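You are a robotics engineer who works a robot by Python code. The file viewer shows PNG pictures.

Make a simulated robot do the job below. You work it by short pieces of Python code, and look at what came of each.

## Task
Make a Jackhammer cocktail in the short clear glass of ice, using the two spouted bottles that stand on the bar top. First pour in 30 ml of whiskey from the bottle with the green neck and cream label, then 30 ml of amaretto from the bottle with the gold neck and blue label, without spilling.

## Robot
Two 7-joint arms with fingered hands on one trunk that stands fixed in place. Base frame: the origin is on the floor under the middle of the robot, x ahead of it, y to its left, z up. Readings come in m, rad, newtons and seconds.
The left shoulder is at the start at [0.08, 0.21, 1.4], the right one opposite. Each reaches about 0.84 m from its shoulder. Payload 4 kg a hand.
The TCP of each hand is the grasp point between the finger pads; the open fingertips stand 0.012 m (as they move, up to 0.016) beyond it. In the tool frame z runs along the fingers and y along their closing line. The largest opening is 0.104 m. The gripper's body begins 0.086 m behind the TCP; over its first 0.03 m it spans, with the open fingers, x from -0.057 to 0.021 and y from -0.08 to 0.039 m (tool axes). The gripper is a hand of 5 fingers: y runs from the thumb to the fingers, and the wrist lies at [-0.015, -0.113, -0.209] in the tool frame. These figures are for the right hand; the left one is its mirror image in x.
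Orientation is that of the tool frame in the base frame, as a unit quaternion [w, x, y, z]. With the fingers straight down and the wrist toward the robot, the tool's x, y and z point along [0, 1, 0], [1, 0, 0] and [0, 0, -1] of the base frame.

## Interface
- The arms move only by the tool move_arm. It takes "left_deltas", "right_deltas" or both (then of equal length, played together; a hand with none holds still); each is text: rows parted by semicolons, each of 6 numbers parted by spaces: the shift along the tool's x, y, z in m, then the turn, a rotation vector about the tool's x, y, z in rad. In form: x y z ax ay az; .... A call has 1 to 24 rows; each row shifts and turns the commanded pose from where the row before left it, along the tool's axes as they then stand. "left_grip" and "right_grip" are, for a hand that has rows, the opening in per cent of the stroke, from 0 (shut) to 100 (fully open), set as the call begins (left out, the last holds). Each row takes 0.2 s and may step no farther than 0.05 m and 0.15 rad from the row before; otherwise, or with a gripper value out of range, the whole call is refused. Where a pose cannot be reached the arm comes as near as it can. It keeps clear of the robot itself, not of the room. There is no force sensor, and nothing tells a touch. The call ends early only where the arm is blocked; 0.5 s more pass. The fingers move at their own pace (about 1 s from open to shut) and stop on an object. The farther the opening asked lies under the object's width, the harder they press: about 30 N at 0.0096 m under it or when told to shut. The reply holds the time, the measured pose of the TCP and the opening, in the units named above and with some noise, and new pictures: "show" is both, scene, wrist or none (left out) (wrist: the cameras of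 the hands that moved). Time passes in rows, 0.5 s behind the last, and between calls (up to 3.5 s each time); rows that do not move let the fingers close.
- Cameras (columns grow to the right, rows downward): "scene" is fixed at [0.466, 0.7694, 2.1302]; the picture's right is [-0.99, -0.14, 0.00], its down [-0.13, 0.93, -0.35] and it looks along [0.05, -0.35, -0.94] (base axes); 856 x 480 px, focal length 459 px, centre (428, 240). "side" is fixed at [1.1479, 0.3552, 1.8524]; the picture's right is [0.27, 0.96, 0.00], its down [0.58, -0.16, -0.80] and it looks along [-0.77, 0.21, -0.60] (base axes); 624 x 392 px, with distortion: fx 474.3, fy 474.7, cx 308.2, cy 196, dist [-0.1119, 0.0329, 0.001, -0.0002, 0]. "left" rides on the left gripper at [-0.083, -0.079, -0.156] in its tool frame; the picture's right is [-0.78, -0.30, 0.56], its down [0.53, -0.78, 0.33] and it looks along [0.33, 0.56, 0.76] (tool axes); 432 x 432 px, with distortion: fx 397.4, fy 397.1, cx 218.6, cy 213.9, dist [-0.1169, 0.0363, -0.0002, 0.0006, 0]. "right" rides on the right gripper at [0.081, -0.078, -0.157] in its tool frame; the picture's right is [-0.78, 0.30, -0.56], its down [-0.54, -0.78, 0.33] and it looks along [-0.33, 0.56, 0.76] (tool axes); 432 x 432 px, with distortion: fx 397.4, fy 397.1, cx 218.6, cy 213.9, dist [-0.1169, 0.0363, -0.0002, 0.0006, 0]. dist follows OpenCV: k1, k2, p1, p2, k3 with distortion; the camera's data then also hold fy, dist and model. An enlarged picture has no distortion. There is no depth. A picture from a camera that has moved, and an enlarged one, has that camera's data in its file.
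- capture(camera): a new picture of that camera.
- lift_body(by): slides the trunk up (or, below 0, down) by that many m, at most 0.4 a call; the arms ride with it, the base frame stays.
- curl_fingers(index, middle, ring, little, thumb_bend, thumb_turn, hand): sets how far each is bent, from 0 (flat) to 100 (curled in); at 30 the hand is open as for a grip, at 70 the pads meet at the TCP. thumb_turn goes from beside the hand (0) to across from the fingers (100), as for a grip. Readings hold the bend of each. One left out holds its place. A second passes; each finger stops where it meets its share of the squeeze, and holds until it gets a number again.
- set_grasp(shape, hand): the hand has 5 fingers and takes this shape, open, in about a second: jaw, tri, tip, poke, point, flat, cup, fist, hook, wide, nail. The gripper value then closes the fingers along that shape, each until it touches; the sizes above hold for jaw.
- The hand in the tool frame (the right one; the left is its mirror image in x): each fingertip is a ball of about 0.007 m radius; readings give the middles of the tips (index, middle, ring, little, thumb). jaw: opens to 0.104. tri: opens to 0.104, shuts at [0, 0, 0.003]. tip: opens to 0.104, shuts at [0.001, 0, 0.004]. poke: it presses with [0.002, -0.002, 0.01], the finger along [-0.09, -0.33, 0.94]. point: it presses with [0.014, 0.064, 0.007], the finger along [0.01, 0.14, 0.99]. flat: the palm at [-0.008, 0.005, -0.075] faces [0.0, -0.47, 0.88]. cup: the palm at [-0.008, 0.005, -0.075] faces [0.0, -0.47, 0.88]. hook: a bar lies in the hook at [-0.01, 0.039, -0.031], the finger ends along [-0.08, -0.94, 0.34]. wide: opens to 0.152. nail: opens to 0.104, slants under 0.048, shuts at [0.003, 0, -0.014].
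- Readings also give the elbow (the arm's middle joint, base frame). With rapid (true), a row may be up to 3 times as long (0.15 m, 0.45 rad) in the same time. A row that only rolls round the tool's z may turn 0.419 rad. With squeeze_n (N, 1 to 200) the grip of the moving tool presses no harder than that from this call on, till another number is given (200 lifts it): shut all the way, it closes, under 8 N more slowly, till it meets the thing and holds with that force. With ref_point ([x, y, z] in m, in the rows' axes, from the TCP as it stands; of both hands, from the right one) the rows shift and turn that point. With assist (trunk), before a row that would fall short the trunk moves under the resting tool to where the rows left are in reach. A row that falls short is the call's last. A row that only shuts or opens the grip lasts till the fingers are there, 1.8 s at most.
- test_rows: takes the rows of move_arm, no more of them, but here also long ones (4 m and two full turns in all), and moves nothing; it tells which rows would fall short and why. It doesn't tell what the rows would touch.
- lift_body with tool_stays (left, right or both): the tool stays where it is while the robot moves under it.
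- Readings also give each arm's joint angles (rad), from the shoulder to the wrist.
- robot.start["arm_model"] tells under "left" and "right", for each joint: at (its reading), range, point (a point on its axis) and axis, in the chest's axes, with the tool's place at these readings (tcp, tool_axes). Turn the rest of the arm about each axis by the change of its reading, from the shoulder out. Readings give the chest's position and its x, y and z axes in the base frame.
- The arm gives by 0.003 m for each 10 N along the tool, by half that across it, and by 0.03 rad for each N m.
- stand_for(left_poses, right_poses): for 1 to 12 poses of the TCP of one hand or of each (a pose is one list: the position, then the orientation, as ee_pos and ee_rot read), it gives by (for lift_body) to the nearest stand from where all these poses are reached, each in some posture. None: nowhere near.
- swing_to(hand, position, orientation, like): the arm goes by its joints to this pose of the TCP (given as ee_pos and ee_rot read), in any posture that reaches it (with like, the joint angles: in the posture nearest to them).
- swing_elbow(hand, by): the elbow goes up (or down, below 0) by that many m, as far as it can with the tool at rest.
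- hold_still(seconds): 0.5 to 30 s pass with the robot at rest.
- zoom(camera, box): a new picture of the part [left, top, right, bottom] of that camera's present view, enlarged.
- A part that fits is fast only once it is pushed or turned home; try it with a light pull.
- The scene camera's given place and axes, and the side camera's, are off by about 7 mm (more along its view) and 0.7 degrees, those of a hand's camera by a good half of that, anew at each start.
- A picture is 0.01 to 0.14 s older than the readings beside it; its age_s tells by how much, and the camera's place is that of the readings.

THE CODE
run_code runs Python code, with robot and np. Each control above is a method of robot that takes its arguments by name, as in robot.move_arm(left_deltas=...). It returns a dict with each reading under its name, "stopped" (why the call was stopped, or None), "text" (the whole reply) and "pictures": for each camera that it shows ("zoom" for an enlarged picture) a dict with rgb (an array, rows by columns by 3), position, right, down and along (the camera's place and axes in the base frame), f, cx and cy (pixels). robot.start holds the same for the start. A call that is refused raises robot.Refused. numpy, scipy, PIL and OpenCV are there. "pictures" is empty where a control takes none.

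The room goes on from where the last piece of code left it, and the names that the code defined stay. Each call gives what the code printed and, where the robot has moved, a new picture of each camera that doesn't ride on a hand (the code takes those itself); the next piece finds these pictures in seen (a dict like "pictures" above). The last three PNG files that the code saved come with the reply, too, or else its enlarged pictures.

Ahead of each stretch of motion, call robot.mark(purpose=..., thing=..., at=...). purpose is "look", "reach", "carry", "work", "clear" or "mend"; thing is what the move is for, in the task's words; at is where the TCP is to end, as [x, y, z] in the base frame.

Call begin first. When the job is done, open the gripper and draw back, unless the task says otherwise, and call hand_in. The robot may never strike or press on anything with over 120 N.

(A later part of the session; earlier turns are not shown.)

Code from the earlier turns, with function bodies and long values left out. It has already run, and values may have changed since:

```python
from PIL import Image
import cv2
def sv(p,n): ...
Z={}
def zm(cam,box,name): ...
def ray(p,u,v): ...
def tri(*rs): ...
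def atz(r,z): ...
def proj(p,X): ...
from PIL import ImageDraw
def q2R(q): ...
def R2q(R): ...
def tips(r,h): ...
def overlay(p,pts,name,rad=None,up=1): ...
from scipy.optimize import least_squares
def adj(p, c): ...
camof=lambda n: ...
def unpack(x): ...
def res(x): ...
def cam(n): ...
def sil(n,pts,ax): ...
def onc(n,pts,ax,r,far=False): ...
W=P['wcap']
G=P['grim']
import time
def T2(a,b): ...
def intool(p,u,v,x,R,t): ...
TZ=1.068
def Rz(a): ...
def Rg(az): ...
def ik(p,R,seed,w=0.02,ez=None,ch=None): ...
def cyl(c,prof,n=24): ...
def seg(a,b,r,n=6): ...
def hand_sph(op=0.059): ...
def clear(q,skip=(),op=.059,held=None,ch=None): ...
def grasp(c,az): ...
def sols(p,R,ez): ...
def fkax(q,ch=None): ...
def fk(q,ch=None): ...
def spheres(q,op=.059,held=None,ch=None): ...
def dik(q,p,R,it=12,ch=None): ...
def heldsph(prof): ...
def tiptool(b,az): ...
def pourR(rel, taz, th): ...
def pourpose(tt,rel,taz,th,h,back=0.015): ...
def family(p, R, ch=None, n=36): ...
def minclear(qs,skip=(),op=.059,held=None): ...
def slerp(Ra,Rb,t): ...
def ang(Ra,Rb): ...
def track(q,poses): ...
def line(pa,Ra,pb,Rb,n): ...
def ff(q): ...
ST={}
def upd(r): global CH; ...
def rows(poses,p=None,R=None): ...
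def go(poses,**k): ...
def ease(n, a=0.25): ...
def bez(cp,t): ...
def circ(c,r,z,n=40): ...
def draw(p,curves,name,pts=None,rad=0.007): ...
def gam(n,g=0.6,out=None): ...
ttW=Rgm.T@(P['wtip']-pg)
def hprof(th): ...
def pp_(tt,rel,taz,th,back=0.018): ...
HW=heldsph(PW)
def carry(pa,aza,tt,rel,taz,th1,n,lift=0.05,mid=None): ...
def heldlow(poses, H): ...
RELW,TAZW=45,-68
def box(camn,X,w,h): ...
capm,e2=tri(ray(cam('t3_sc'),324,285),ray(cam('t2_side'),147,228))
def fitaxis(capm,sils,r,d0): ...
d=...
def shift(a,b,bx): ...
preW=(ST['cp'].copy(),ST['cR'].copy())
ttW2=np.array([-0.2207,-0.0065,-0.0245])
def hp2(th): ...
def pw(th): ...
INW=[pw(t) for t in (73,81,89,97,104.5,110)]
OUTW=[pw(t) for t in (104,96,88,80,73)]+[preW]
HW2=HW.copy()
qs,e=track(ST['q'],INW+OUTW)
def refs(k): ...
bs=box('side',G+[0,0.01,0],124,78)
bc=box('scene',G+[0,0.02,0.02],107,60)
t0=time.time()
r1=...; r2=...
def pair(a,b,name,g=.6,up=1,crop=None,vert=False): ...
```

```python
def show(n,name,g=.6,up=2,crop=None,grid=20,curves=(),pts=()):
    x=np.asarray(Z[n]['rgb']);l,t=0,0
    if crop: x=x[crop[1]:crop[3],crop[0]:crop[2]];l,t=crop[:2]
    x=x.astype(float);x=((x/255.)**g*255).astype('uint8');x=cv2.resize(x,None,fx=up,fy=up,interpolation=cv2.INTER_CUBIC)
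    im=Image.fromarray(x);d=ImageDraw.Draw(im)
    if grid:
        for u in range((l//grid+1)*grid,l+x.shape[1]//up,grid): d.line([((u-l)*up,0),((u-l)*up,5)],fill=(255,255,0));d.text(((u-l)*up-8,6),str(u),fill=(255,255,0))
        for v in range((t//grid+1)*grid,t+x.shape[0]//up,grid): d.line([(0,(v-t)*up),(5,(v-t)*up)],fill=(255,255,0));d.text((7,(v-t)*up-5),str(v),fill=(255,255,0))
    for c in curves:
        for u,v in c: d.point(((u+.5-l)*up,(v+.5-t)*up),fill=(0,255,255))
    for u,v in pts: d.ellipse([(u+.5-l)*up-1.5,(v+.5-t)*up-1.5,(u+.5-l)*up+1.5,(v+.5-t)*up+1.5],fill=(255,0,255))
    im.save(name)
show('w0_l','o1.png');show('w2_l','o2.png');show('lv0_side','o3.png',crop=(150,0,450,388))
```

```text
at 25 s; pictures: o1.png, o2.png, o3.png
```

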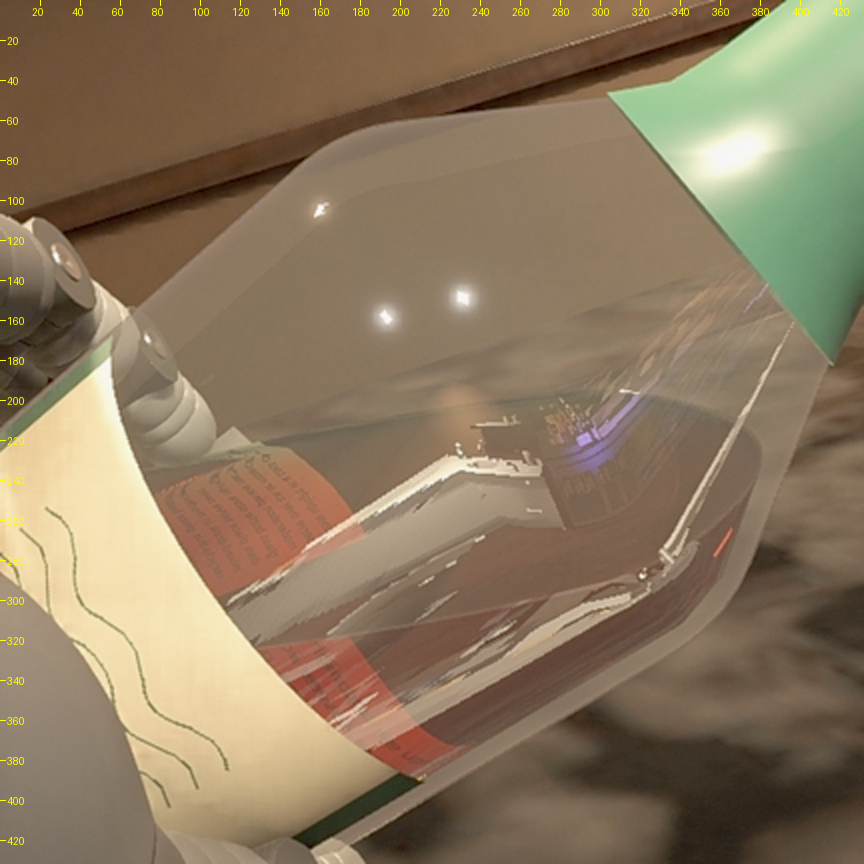

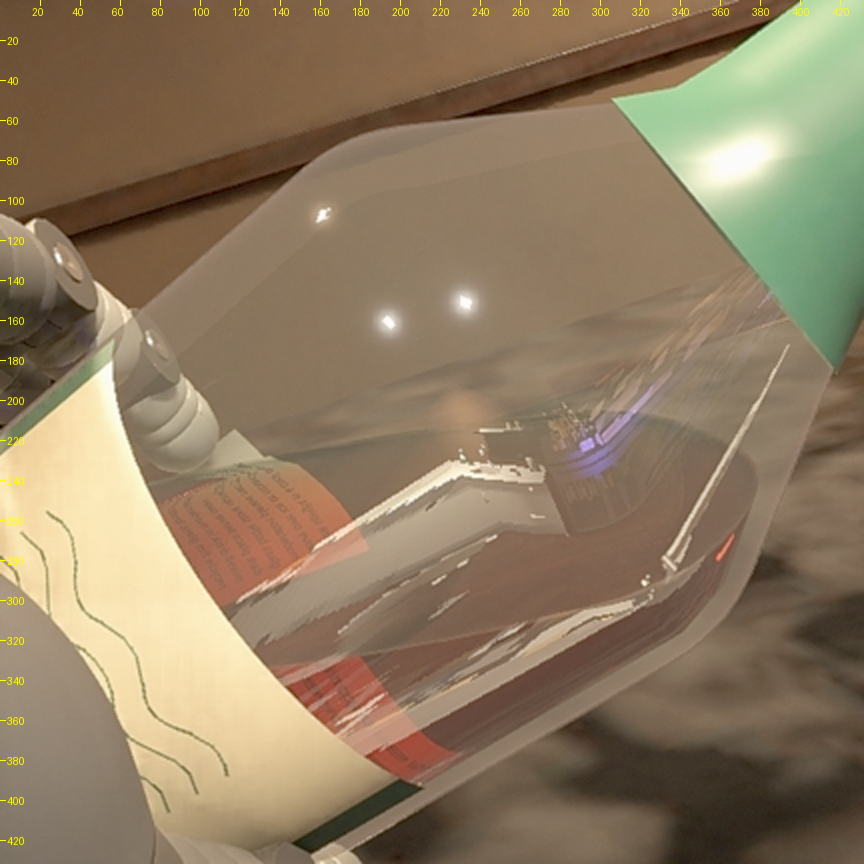

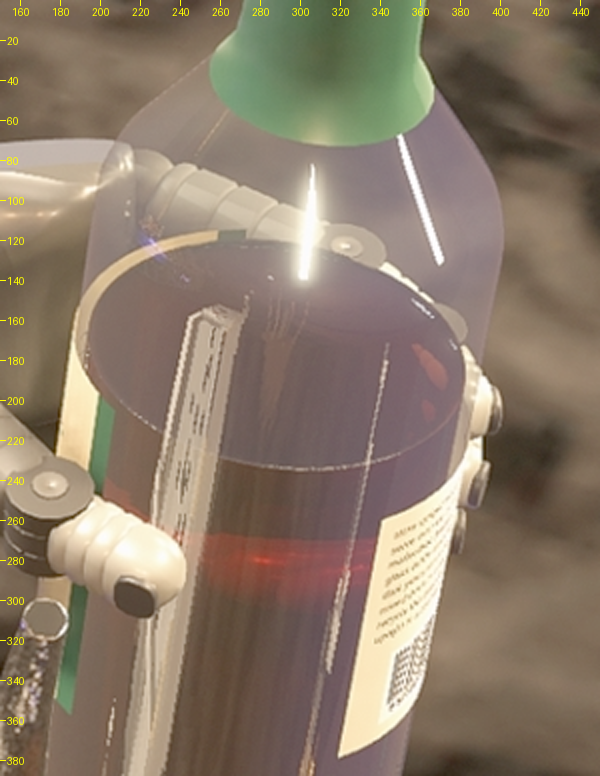

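```python
from scipy.ndimage import map_coordinates,gaussian_filter1d
def snap(n,poly,w=3,step=4,tw=4,sg=.8):
    im=(np.asarray(Z[n]['rgb'])/255.)**.6;poly=np.array(poly,float);out=[]
    for a,b in zip(poly,poly[1:]):
        L=np.linalg.norm(b-a);t=(b-a)/L;nn=np.array([-t[1],t[0]])
        for s in np.arange(step/2,L,step):
            c=a+t*s;o=np.arange(-w-3,w+3.01,.25);k=np.arange(-tw,tw+1)
            X=c+o[:,None,None]*nn+k[None,:,None]*t
            pr=np.stack([map_coordinates(im[...,ch],[X[...,1],X[...,0]],order=1,mode='nearest').mean(1) for ch in range(3)],1)
            g=np.linalg.norm(gaussian_filter1d(pr,sg*4,axis=0,order=1),axis=1);g[np.abs(o)>w]=0
            i=g.argmax()
            if abs(o[i])<w-.2: out.append(c+nn*(o[i]+.25*.5*(g[i-1]-g[i+1])/(g[i-1]-2*g[i]+g[i+1])))
    return np.array(out)
def fitcirc(n,pts,x0):
    def f(x): return np.array([np.linalg.norm(atz(ray(cam(n),u+.5,v+.5),x[2])[:2]-x[:2])-x[3] for u,v in pts]+[(x[0]-x0[0])*30,(x[1]-x0[1])*.1])*1000
    s=least_squares(f,x0,loss='soft_l1',f_scale=.2);return s.x,np.std(s.fun)
e=snap('lv0_side',[(192,160),(200,146),(215,134),(232,126),(255,121),(280,120)]);e2=snap('lv0_side',[(262,229),(280,233),(300,234),(320,232),(340,227),(358,219),(372,208),(381,195)],w=2.5)
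e3=snap('lv0_side',[(189,172),(192,186),(199,198)],w=2.5)
print('liquid',fitcirc('lv0_side',np.r_[e,e2,e3],[W[0],W[1],1.2,.035]))
s=snap('lv0_side',[(255,38),(259,50),(270,61),(288,69),(311,72),(335,70),(355,62),(365,50)]);print('sleeve',fitcirc('lv0_side',s,[W[0],W[1],1.264,.02]))
lt=snap('lv0_side',[(195,143),(210,129),(230,119),(255,114)]);print('label top',np.mean(onc('lv0_side',lt+.5,W,.0384,True)))
show('lv0_side','o3.png',crop=(150,0,450,388),pts=np.r_[e,e2,e3,s,lt])
F0=dict(sleeve=[(306,48),(340,88),(380,137),(414,180)],label=[(57,185),(63,215),(80,253),(105,293),(135,328),(165,358),(192,377)],
 cyl=[[(75,148),(140,92)],[(215,388),(330,325)]],cone=[[(205,59),(245,54.5)],[(262,53),(300,49)],[(374,276),(412,188)]],
 icyl=[[(240,367),(330,317)]],icone=[[(366,277),(379,243)]],
 far=[[(88,232.5),(106,228)],[(135,221),(175,212),(210,204)],[(240,199),(275,195),(305,194),(335,197),(358,206),(375,219)]],near=[[(135,322),(160,319),(200,313),(240,306),(285,298)]])
F2=dict(sleeve=[(308,52),(342,92),(382,141),(416,184)],label=[(58,187),(64,217),(81,255),(106,295),(136,331),(166,361),(193,380)],
 cyl=[[(76,150),(141,94)],[(216,391),(331,328)]],cone=[[(207,62),(245,57.5)],[(262,56),(302,52)],[(376,280),(414,192)]],
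 icyl=[[(241,370),(331,320)]],icone=[[(366,283),(377,253)]],
 far=[[(90,239),(110,234)],[(150,226),(180,219),(210,213)],[(245,208),(275,205),(305,205),(335,208),(355,216),(372,229)]],near=[[(142,333),(170,329),(200,324),(240,316),(275,308)]])
def feats(n,F):
    o={}
    for k,v in F.items():
        o[k]=np.concatenate([snap(n,p) for p in (v if isinstance(v[0],list) else [v])])
    return o
E0,E2=feats('w0_l',F0),feats('w2_l',F2)
show('w0_l','o1.png',pts=np.concatenate(list(E0.values())));show('w2_l','o2.png',pts=np.concatenate(list(E2.values())))
```

```text
liquid (array([0.4078, 0.7857, 1.2001, 0.0355]), np.float64(0.6152558253890259))
sleeve (array([0.4078, 0.7868, 1.2637, 0.0204]), np.float64(0.06776271208367822))
label top 1.2006411764705882
at 25 s; pictures: o3.png, o1.png, o2.png
```

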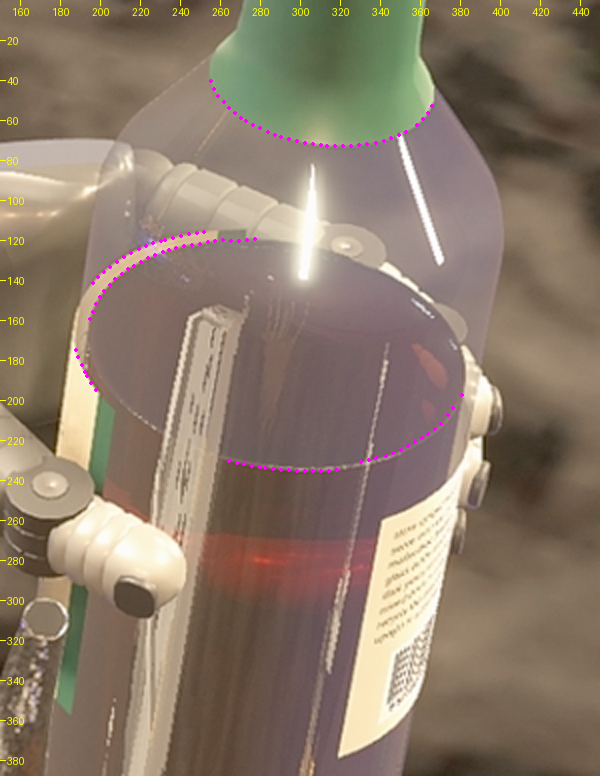

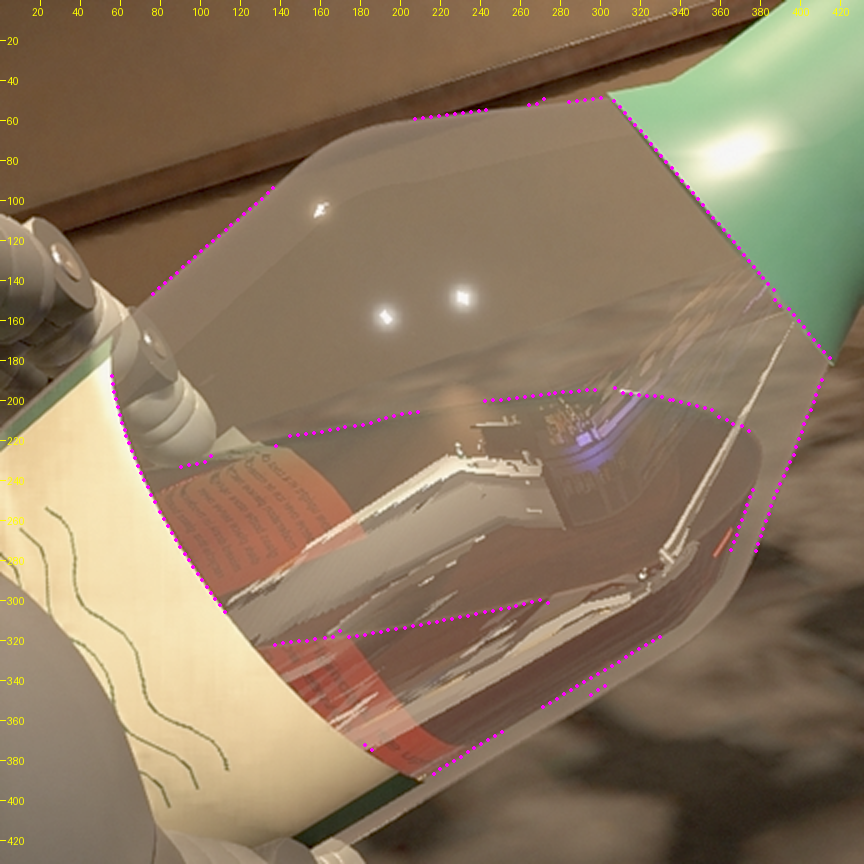

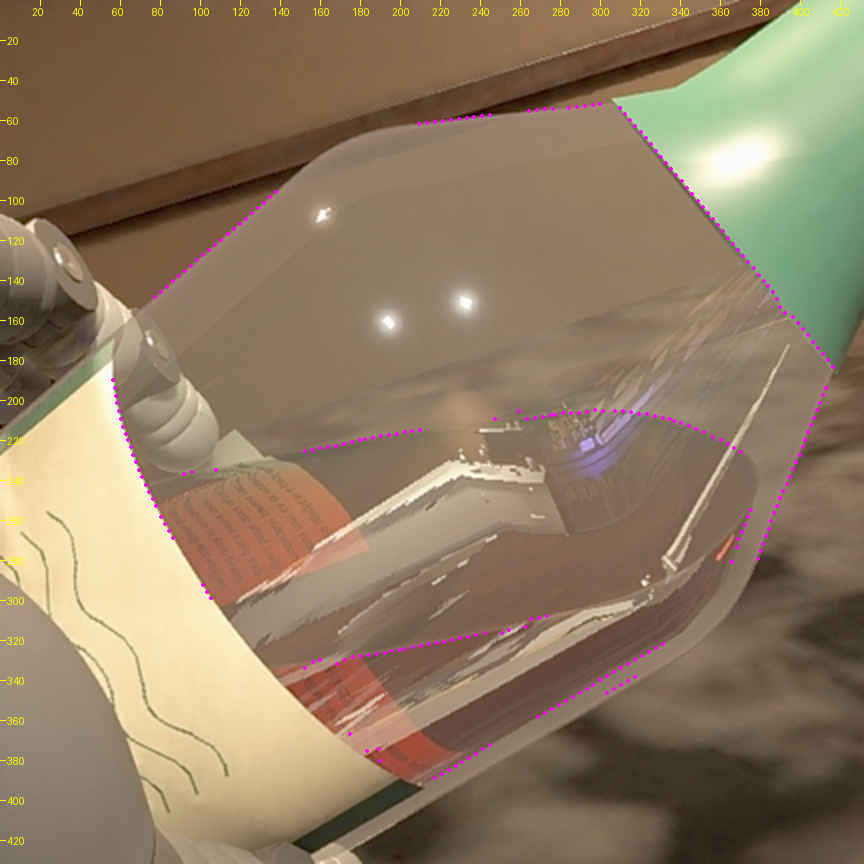

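```python
F0['label']=[(57,185),(63,215),(80,253),(105,293),(130,323),(160,349),(190,372)];F2['label']=[(58,187),(64,217),(83,259),(108,299),(131,326),(161,353),(191,376)]
E0['label']=snap('w0_l',F0['label'],w=6);E2['label']=snap('w2_l',F2['label'],w=6)
def crays(n,pts):
    p=Z[n];pts=np.asarray(pts)+.5;d=np.c_[(pts[:,0]-p['cx'])/p['f'],(pts[:,1]-p['cy'])/p.get('fy',p['f']),np.ones(len(pts))];return d/np.linalg.norm(d,axis=1)[:,None]
def frame(ax):
    ax=ax/np.linalg.norm(ax);e1=np.cross(ax,[0,0,1.]);e1/=np.linalg.norm(e1);return np.stack([e1,np.cross(ax,e1),ax],1)
def tob(D,pose,ax0):
    ax=cv2.Rodrigues(frame(ax0)[:,:2]@pose[3:5])[0]@ax0;B=frame(ax);return -pose[:3]@B,D@B,B   # origin of camera, ray dirs in the bottle frame (z=0 at reference height)
def hitcone(o,D,r0,k,far=False):
    # radius r0+k*z
    a=D[:,0]**2+D[:,1]**2-(k*D[:,2])**2;b=D[:,:2]@o[:2]-k*D[:,2]*(r0+k*o[2]);c=o[0]**2+o[1]**2-(r0+k*o[2])**2
    t=(-b+(1 if far else -1)*np.sqrt(np.maximum(b*b-a*c,0)))/a;return o+D*t[:,None]
TT=np.linspace(.08,.26,361)
def silres(o,D,r0,k):
    X=o+D[:,None,:]*TT[None,:,None];return (np.hypot(X[...,0],X[...,1])-(r0+k*X[...,2])).min(1)/np.hypot(1,k)
def circres(o,D,r,h):
    a=np.linspace(0,2*np.pi,720);Cc=np.c_[r*np.cos(a),r*np.sin(a),np.full(720,h)];Cc=Cc[(Cc[:,:2]@o[:2])>r*r*.6]-o
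    Tn=np.c_[-(Cc+o)[:,1],(Cc+o)[:,0],np.zeros(len(Cc))]
    dd=np.linalg.norm(np.cross(D[:,None,:],Cc[None]),axis=2);i=dd.argmin(1);nn=np.cross(D,Tn[i]);nn/=np.linalg.norm(nn,axis=1)[:,None];return (nn*Cc[i]).sum(1)
def camM(n): p=cam(n);return np.stack([p['right'],p['down'],p['along']],1),p['position']
M,cp_=camM('w0_l');ax0=M.T@d;o0=M.T@(capm-d*(W[2]-1.2006)-cp_);g0=M.T@np.array([0,0,1.]);print(ax0,o0,g0)
HL=1.2006-TZ
def fitset(items,R_=.0382,verbose=True):
    def un(x): return x[:6],x[6:].reshape(-1,8)
    def parts(x):
        (hs,rs_,k,ro,ri,ric),PP=un(x);out=[]
        for (n,E),pp in zip(items,PP):
            o_={};g=lambda key:tob(crays(n,E[key]),pp,ax0)
            o,D,B=g('sleeve');o_['sleeve']=circres(o,D,rs_,hs)
            o,D,B=g('label');o_['label']=circres(o,D,R_+.0003,0)
            o,D,B=g('cyl');o_['cyl']=silres(o,D,R_,0)
            o,D,B=g('cone');o_['cone']=silres(o,D,ro,k)
            o,D,B=g('icyl');o_['icyl']=silres(o,D,ri,0)
            o,D,B=g('icone');o_['icone']=silres(o,D,ric,k)
            nb=B.T@(cv2.Rodrigues(frame(g0)[:,:2]@pp[5:7])[0]@g0)
            for key in ('far','near'):
                o,D,B=g(key);t=(pp[7]-o@nb)/(D@nb);X=o+D*t[:,None]
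                rr=np.minimum(ri,ric+k*X[:,2]);w=np.where((X[:,2]>.027)&(X[:,2]<.04),.2,1)
                o_[key]=(np.hypot(X[:,0],X[:,1])-rr)*np.abs(D@nb)*w
            out.append((o_,nb,pp[7],B))
        return out
    def f(x):
        (hs,rs_,k,ro,ri,ric),PP=un(x)
        return np.r_[np.concatenate([np.concatenate(list(o_[0].values())) for o_ in parts(x)])*1e4,(hs-.0631)*3e4,(rs_-.0204)*3e4]
    x0=np.r_[.0631,.0204,-.6,.058,.0352,.0545,np.tile(np.r_[o0,0,0,0,0,0.0],len(items))]
    s=least_squares(f,x0,loss='soft_l1',f_scale=1.,x_scale='jac');sh,PP=un(s.x)
    if verbose: print(sh,s.cost)
    Vs=[]
    for (o_,nb,off,B),pp in zip(parts(s.x),PP):
        V=volume(nb,off,sh[4],sh[5],sh[2]);Vs.append(V)
        if verbose: print(np.round(pp,4),'tilt',np.degrees(np.arccos(nb[2])).round(2),'off',round(off,5),'V',round(V,1),{k:round(float(np.median(np.abs(v)))*1e3,2) for k,v in o_.items()})
    return s,parts(s.x),Vs
def volume(nb,off,ri,ric,k,z0=None):
    z=np.linspace(-HL+.008 if z0 is None else z0,.075,2001);r=np.minimum(ri,ric+k*z);s=np.hypot(nb[0],nb[1]);u=np.clip((off-nb[2]*z)/s/r,-1,1)
    a=r*r*(np.pi-np.arccos(u)+u*np.sqrt(1-u*u));return float(np.trapezoid(a,z)*1e6) if hasattr(np,'trapezoid') else float(np.trapz(a,z)*1e6)
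s,pa,Vs=fitset([('w0_l',E0),('w2_l',E2)]);print(Vs[0]-Vs[1],'upright V',np.pi*s.x[4]**2*(HL-.008-.0005)*1e6)
print('bottle motion in world:',shift('w0_side','w2_side',(45,205,130,250)),shift('w0_side','w2_side',(190,190,295,280)),shift('w0_side','w2_side',(400,268,490,325)))
```

```text
[ 0.7142 -0.5846 -0.3849] [0.0197 0.0196 0.1685] [-0.2729 -0.9249 -0.2647]
[ 0.0643  0.0204 -0.6985  0.0649  0.0366  0.0619] 638.0511127839961
[ 0.0214  0.0157  0.1752 -0.0166  0.002   0.0091  0.0041  0.0004] tilt 63.58 off 0.0004 V 519.4 {'sleeve': 0.07, 'label': 0.03, 'cyl': 0.03, 'cone': 0.09, 'icyl': 0.03, 'icone': 0.04, 'far': 0.09, 'near': 0.05}
[ 0.0215  0.0162  0.1748 -0.0167 -0.0044  0.0092 -0.0025 -0.0016] tilt 63.6 off -0.00162 V 502.5 {'sleeve': 0.07, 'label': 0.03, 'cyl': 0.03, 'cone': 0.08, 'icyl': 0.04, 'icone': 0.02, 'far': 0.12, 'near': 0.05}
16.899900591170933 upright V 521.8376990698308
bottle motion in world: (0.993, array([-2.8325, -0.8009])) (0.997, array([-1.4361, -0.4597])) (0.995, array([0.2666, 0.1302]))
at 25 s; pictures: none, as the robot has not moved
```

```python
F0['cyl']=[[(75,148),(140,92)],[(215,396),(335,329)]];F2['cyl']=[[(76,150),(141,94)],[(216,399),(336,332)]]
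F0['icyl']=[[(215,388),(330,318)]];F2['icyl']=[[(216,391),(331,321)]]
for E,F,n in ((E0,F0,'w0_l'),(E2,F2,'w2_l')):
    for k in ('cyl','icyl'): E[k]=np.concatenate([snap(n,p) for p in F[k]])
s,pa,Vs=fitset([('w0_l',E0),('w2_l',E2)]);print(Vs[0]-Vs[1],'upright V',np.pi*s.x[4]**2*(HL-.008-.0005)*1e6)
show('w0_l','o1.png',pts=np.concatenate(list(E0.values())))
print('liquid',fitcirc('lv0_side',np.r_[e,e2],[W[0],W[1],1.2,.035]))
show('w2g_side','o2.png',up=3,crop=(170,180,440,388));show('w1g_side','o3.png',up=3,crop=(170,180,440,388))
```

```text
[ 0.0635  0.0204 -0.6974  0.0641  0.036   0.061 ] 319.84486768928105
[ 0.0215  0.0159  0.1732 -0.0093  0.0105  0.0058  0.003   0.0008] tilt 63.02 off 0.00083 V 506.1 {'sleeve': 0.03, 'label': 0.02, 'cyl': 0.03, 'cone': 0.05, 'icyl': 0.02, 'icone': 0.03, 'far': 0.08, 'near': 0.05}
[ 0.0216  0.0164  0.1729 -0.0101  0.0042  0.0062 -0.0039 -0.0012] tilt 63.01 off -0.00118 V 490.2 {'sleeve': 0.02, 'label': 0.02, 'cyl': 0.03, 'cone': 0.05, 'icyl': 0.01, 'icone': 0.01, 'far': 0.12, 'near': 0.04}
15.938772303785754 upright V 504.1896103059421
liquid (array([0.4078, 0.786 , 1.2001, 0.0355]), np.float64(0.2790601301455322))
at 25 s; pictures: o1.png, o2.png, o3.png
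```

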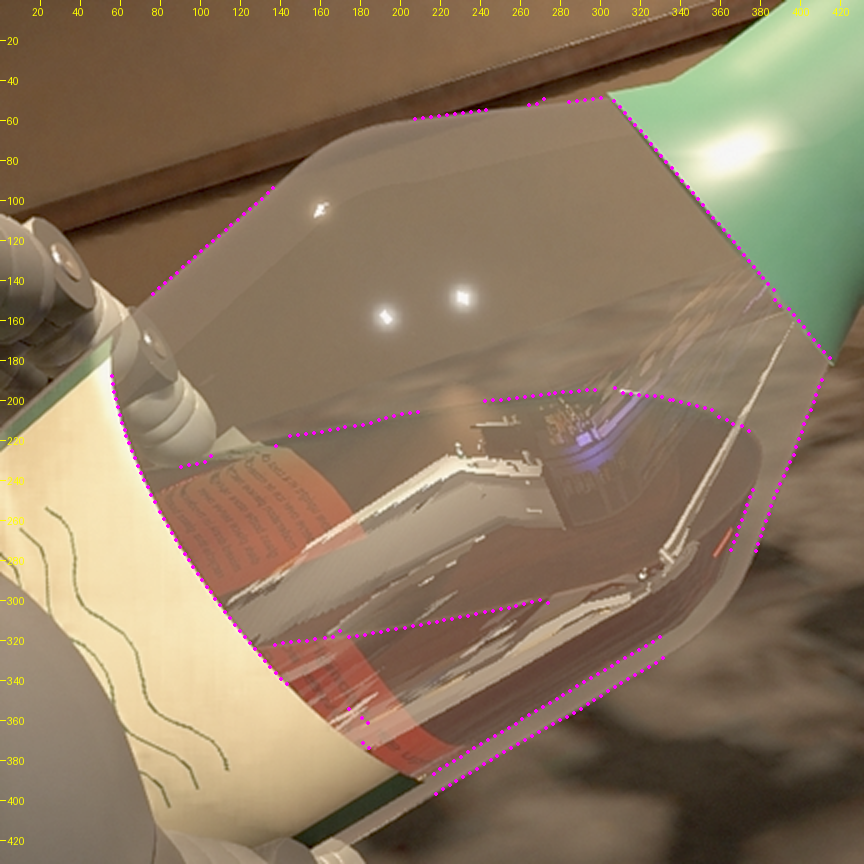

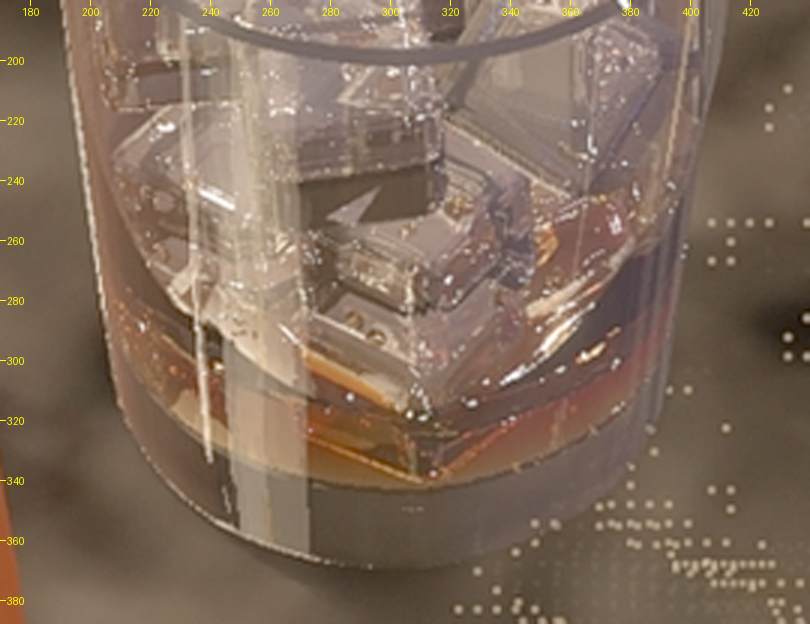

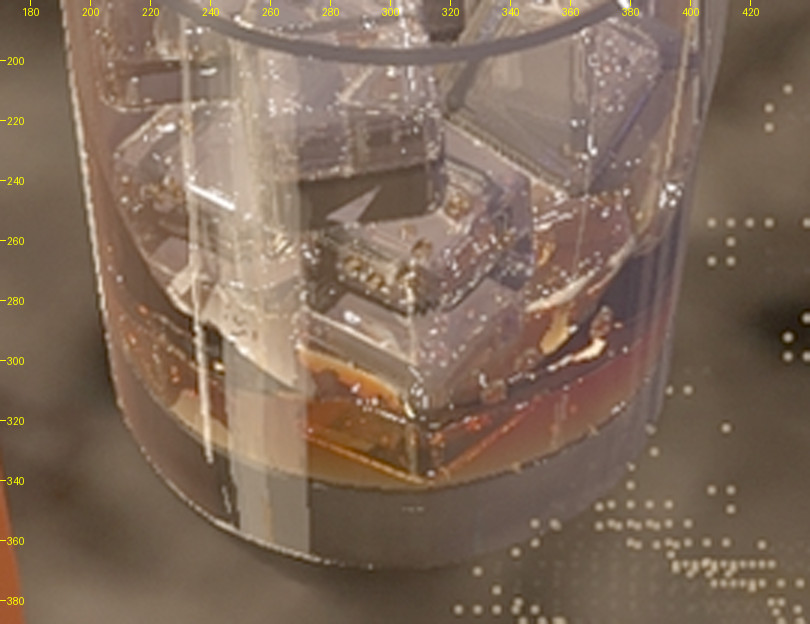

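```python
for i in range(3):
    z=robot.zoom(camera='side',box=bs);print({k:v for k,v in z.items() if k!='pictures'})
z=robot.capture(camera='side');print({k:v for k,v in z.items() if k!='pictures'})
z=robot.test_rows(left_deltas=rows(INW));print({k:v for k,v in z.items() if k!='pictures'})
show('p1_side','o1.png',up=4,crop=(250,110,400,260),g=.7)
print(onc('w2g_side',[(305,343),(305,326),(305,321)],G,.0335),onc('w2g_side',[(305,343),(305,326),(305,321)],G,.0345))
```

```text
{'stopped': None, 'text': '4.96 times; it has an f, cx and cy of its own', '4.96 times; it has an f, cx and cy of its own': ''}
{'stopped': None, 'text': '4.96 times; it has an f, cx and cy of its own', '4.96 times; it has an f, cx and cy of its own': ''}
{'stopped': None, 'text': '4.96 times; it has an f, cx and cy of its own', '4.96 times; it has an f, cx and cy of its own': ''}
{'stopped': None, 'text': 'taken', 'taken': ''}
{'stopped': None, 'text': 'every row is in reach\nleft fingertips at the last pose, as now bent (base frame): [[0.406, 0.774, 1.273], [0.4, 0.788, 1.279], [0.393, 0.802, 1.289], [0.38, 0.808, 1.302], [0.345, 0.776, 1.224]]', 'every row is in reach': '', 'left fingertips at the last pose, as now bent (base frame)': [[0.406, 0.774, 1.273], [0.4, 0.788, 1.279], [0.393, 0.802, 1.289], [0.38, 0.808, 1.302], [0.345, 0.776, 1.224]]}
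[1.0802, 1.0894, 1.0921] [1.0813, 1.0905, 1.0932]
at 25 s; pictures: scene, side, o1.png
```

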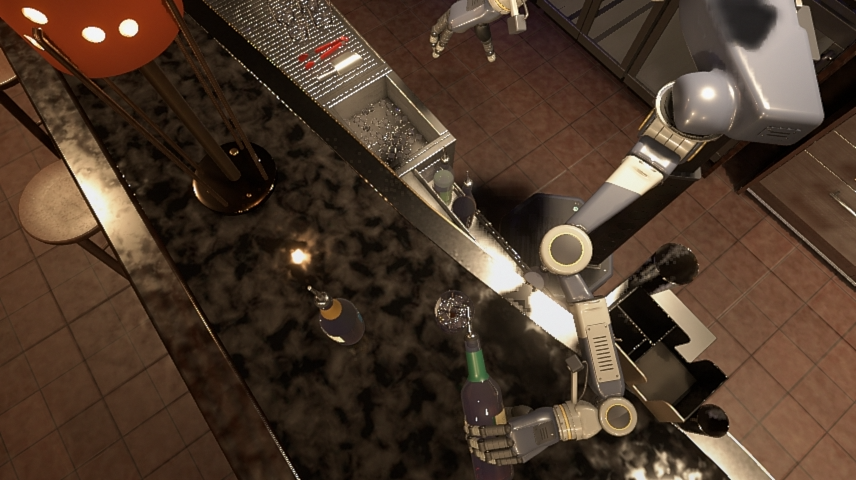

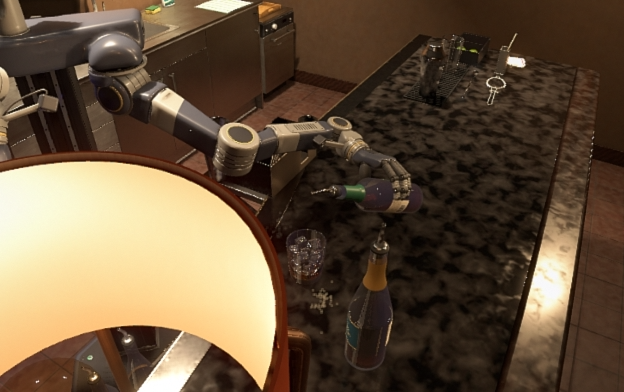

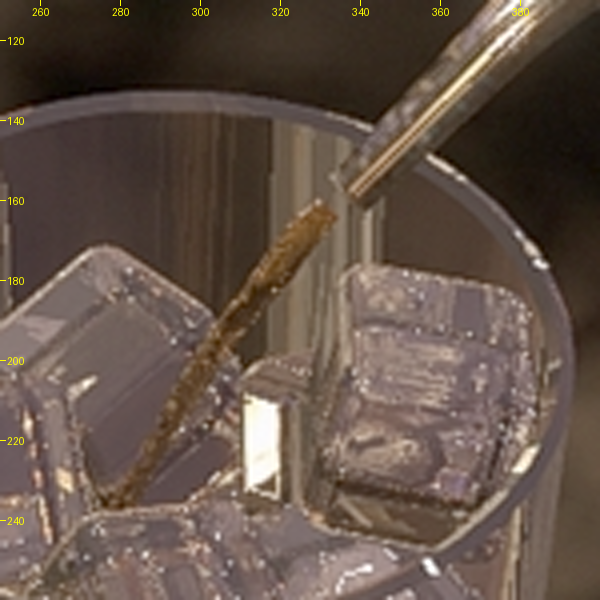

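```python
IN2=[pw(t) for t in (72,79,87,95,102.5,108)];OUT2=[pw(t) for t in (102,94,86,78.5,72.5)]+[preW]
robot.mark(purpose='work',thing='pour whiskey into the glass of ice, up to 30 ml',at=[float(x) for x in IN2[-1][0]])
try:
    r1=go(IN2)
    Z['p2_side']=robot.zoom(camera='side',box=box('side',G+[0,0.01,-0.025],124,78))['pictures']['zoom'];Z['p2_sc']=robot.zoom(camera='scene',box=bc)['pictures']['zoom']
finally:
    r2=go(OUT2)
gam('p2_side',.7);gam('p2_sc',.7)
```

```text
t 27.0 stop None p [0.372  0.7774 1.2455] err mm [-1.1 -0.5 -0.7] rot [0.009 0.004 0.003] w 0.0565 q [ 0.83  1.27  1.42  1.13  0.21 -1.51 -1.88] elb [0.2867, 0.4111, 1.3102] chest z 1.4005
t 28.8 stop None p [0.3693 0.7623 1.1824] err mm [ 0.7 -0.3  0.6] rot [-0.003  0.001 -0.002] w 0.0564 q [ 1.    1.25  1.6   0.87  0.11 -1.54 -1.4 ] elb [0.2472, 0.4369, 1.304] chest z 1.3993
at 29 s; pictures: scene, side, p2_sideg.png, p2_scg.png
```

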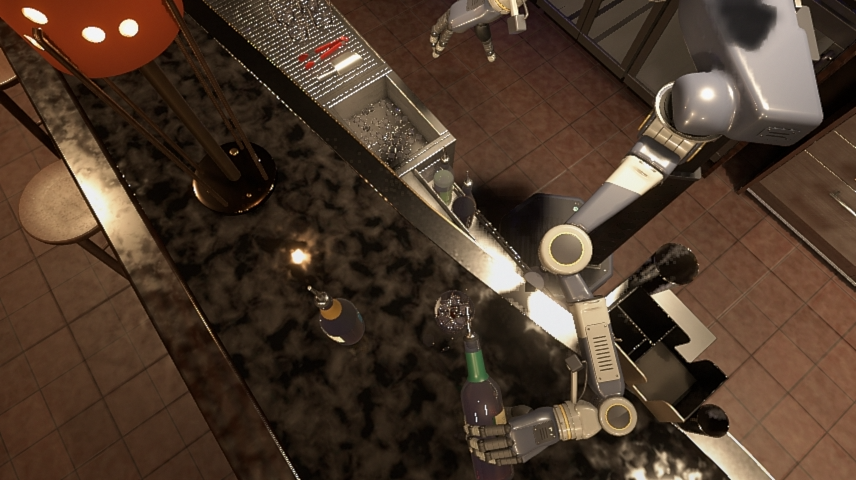

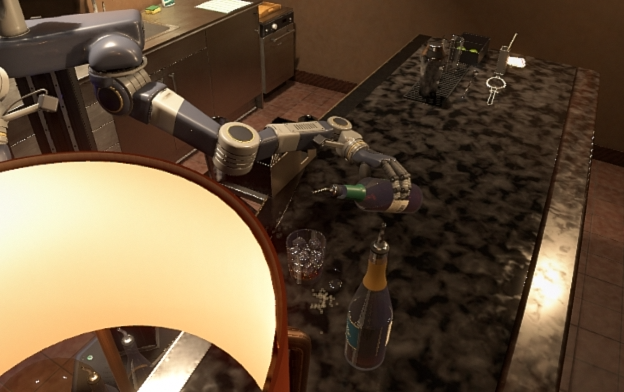

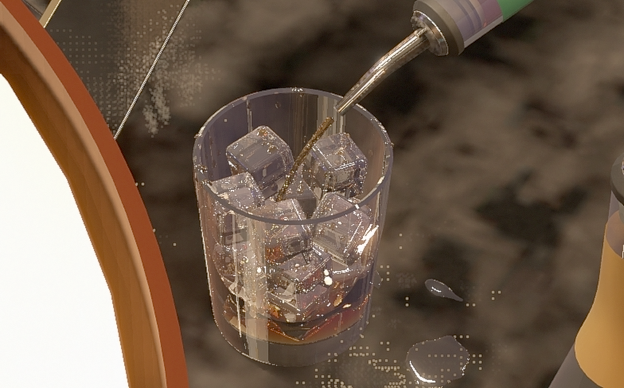

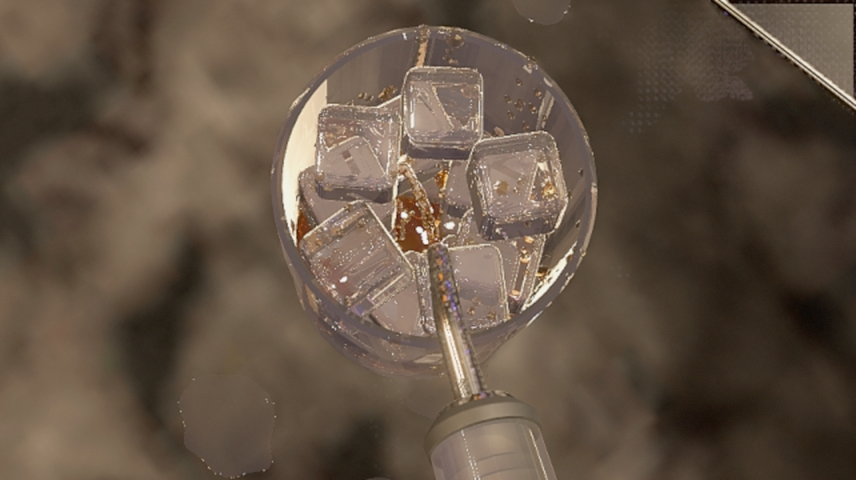

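```python
refs('w3')
show('w3_l','o1.png');show('w3g_side','o2.png',up=3,crop=(170,180,440,388))
```

```text
w3_l 626.4 78.9 203.8 (432, 432, 3)
w3n_l 1356.8 -279.5 123.1 (432, 432, 3)
w3m_l 1410.6 102.7 49.4 (432, 432, 3)
w3b_side 2768.2 -181.3 212.0 (388, 624, 3)
w3_side 2074.2 38.6 247.5 (388, 624, 3)
w3g_side 2775.4 313.2 -152.1 (388, 624, 3)
w3g_sc 4897.1 140.0 -533.3 (480, 856, 3)
w3b_sc 3274.9 21.4 -962.0 (480, 856, 3)
at 34 s; pictures: w3b_sc.png, o1.png, o2.png
```

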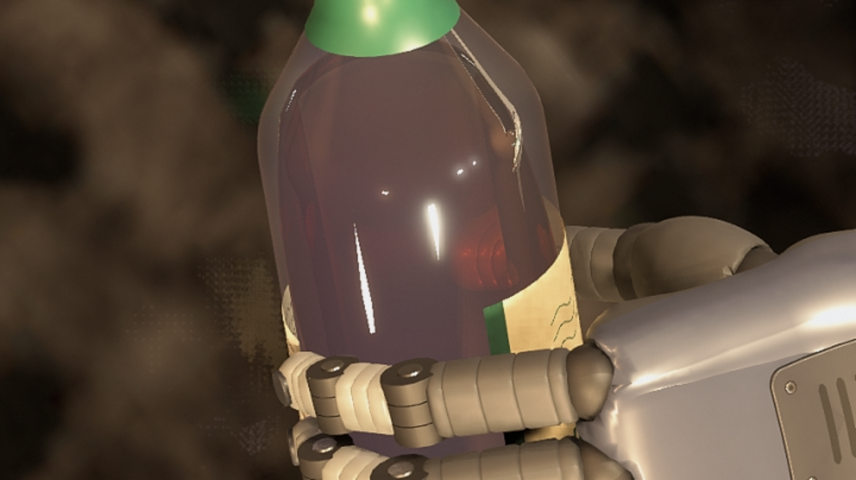

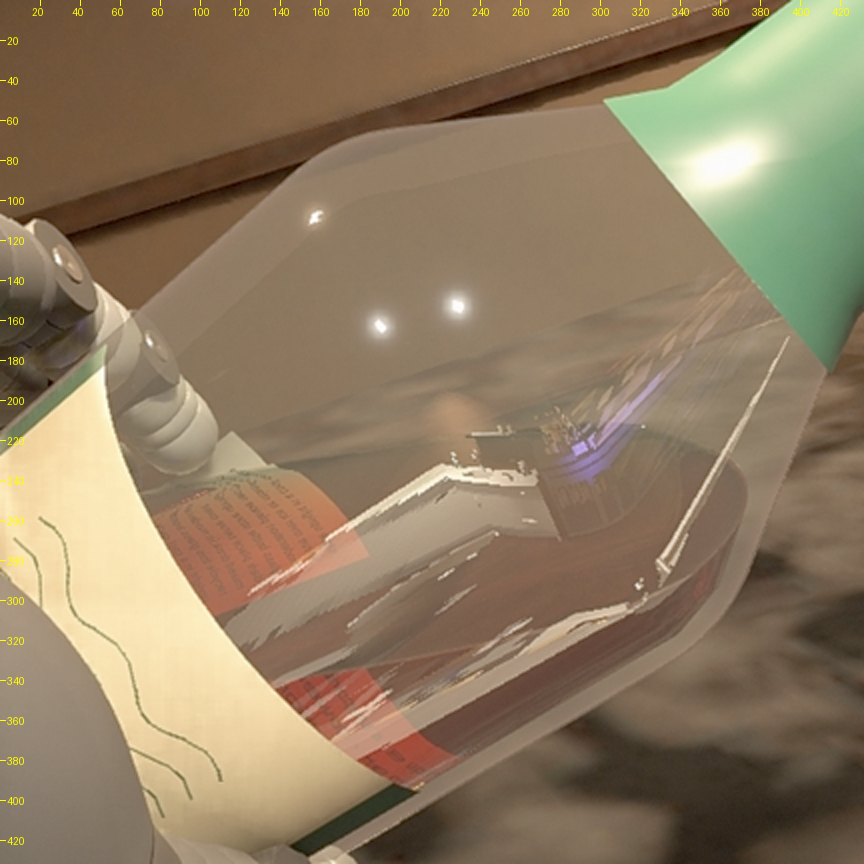

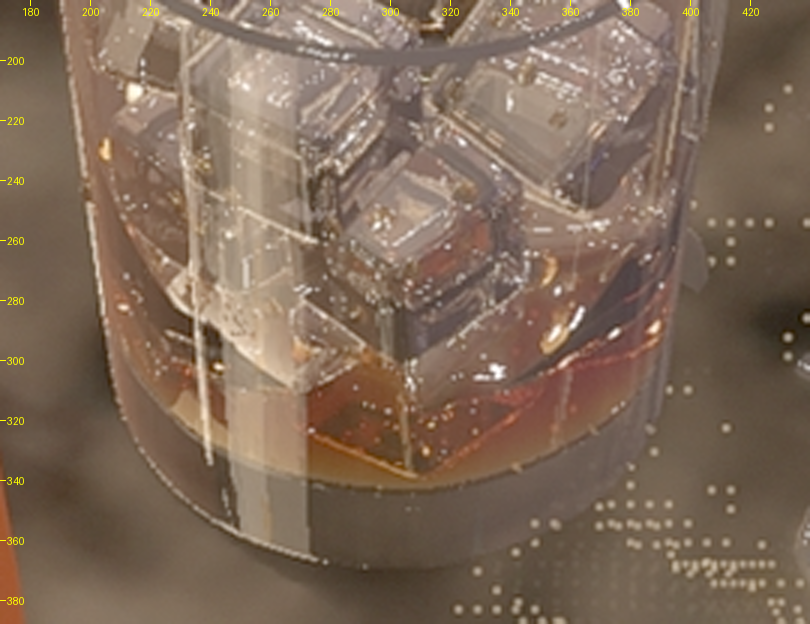

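```python
F3=dict(sleeve=[(304,53),(338,93),(378,142),(412,185)],label=[(54,189),(60,219),(79,261),(104,301),(127,328),(157,355),(187,378)],
 cyl=[[(76,148),(139,95)],[(216,398),(334,333)]],cone=[[(205,63),(243,58.5)],[(260,57),(298,53)],[(372,281),(410,193)]],
 icyl=[[(216,390),(328,322)]],icone=[[(362,284),(372,258)]],
 far=[[(85,243),(110,238)],[(145,231),(180,224),(210,219)],[(245,214),(275,212),(305,212),(330,215),(350,223),(367,236)]],near=[[(146,340),(170,336),(200,331),(235,324)]])
E3=feats('w3_l',F3);E3['label']=snap('w3_l',F3['label'],w=6)
s,pa,Vs=fitset([('w0_l',E0),('w2_l',E2),('w3_l',E3)]);print(Vs[0]-np.array(Vs))
show('w3_l','o1.png',pts=np.concatenate(list(E3.values())))
zm('scene',[385,265,545,365],'sp_sc');zm('side',[260,225,400,330],'sp_side');gam('sp_sc',.65,'o2.png');gam('sp_side',.65,'o3.png')
```

```text
[ 0.0635  0.0204 -0.6969  0.0642  0.036   0.061 ] 444.2558621132759
[ 0.0215  0.0159  0.1732 -0.0075  0.0101  0.0057  0.0027  0.0009] tilt 63.03 off 0.00086 V 506.5 {'sleeve': 0.03, 'label': 0.02, 'cyl': 0.03, 'cone': 0.05, 'icyl': 0.02, 'icone': 0.03, 'far': 0.08, 'near': 0.05}
[ 0.0215  0.0165  0.1729 -0.0084  0.0038  0.006  -0.0042 -0.0012] tilt 63.02 off -0.00115 V 490.5 {'sleeve': 0.02, 'label': 0.02, 'cyl': 0.03, 'cone': 0.04, 'icyl': 0.01, 'icone': 0.02, 'far': 0.12, 'near': 0.04}
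[ 0.0208  0.0169  0.1727 -0.0163  0.0111  0.008  -0.004  -0.0024] tilt 62.61 off -0.00242 V 480.9 {'sleeve': 0.03, 'label': 0.01, 'cyl': 0.03, 'cone': 0.05, 'icyl': 0.02, 'icone': 0.03, 'far': 0.07, 'near': 0.05}
[ 0.     15.9294 25.5427]
sp_sc 2203.7 250.4 -120.0 (480, 856, 3)
sp_side 1729.5 231.2 -105.9 (388, 624, 3)
at 38 s; pictures: sp_side.png, o2.png, o3.png
```

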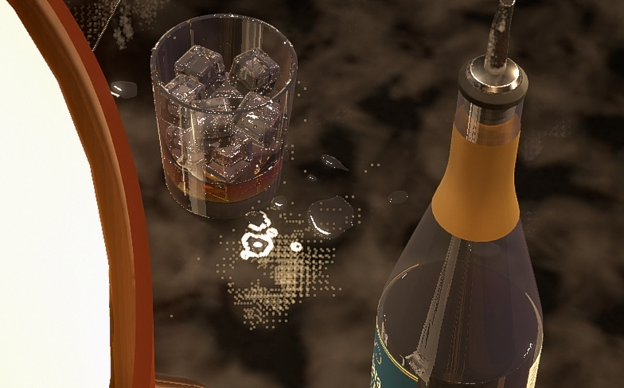

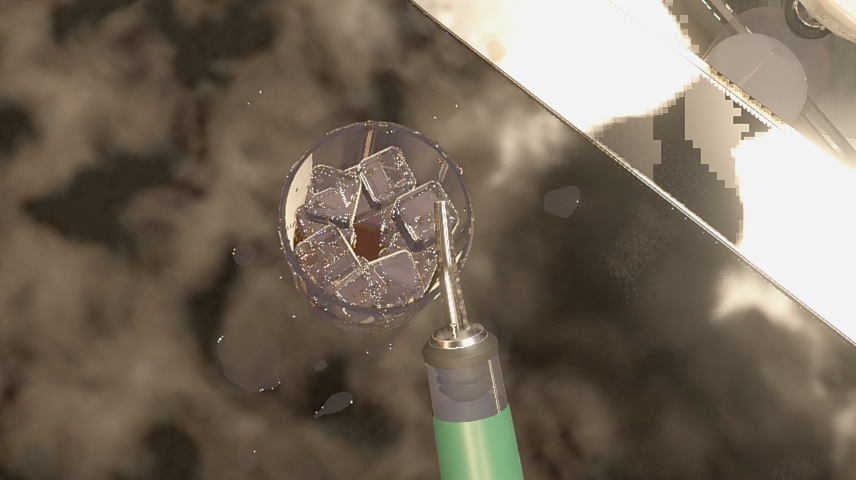

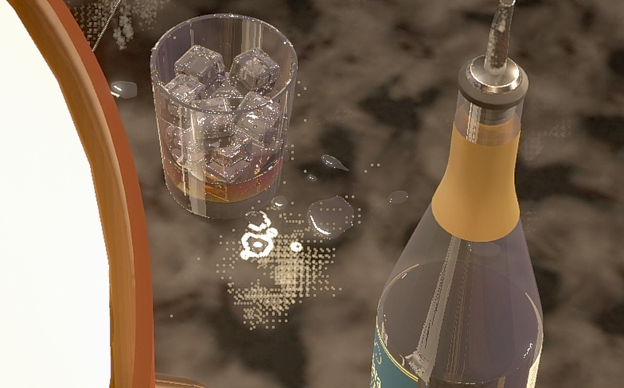

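```python
zm('scene',[415,290,495,335],'w4g_sc');zm('side',[256,222,360,288],'w4g_side');zm('side',[295,255,399,321],'dr_side')
def tile(ns,name,crop,g=.65,cols=3,up=1):
    ims=[cv2.resize(((np.asarray(Z[n]['rgb'])[crop[1]:crop[3],crop[0]:crop[2]]/255.)**g*255).astype('uint8'),None,fx=up,fy=up,interpolation=cv2.INTER_CUBIC) for n in ns]
    while len(ims)%cols: ims.append(ims[0]*0)
    Image.fromarray(np.concatenate([np.concatenate(ims[i:i+cols],1) for i in range(0,len(ims),cols)],0)).save(name)
tile(['w0g_sc','w1g_sc','w2g_sc','w3g_sc','w4g_sc'],'o1.png',(170,0,660,480))
tile(['w0g_side','w1g_side','w2g_side','w3g_side','w4g_side'],'o2.png',(160,20,460,388),up=1.5)
show('dr_side','o3.png',up=2,g=.7)
```

```text
w4g_sc 4897.1 140.0 -533.3 (480, 856, 3)
w4g_side 2775.4 313.2 -152.1 (388, 624, 3)
dr_side 2739.8 85.1 -341.2 (388, 624, 3)
at 40 s; pictures: o1.png, o2.png, o3.png
```

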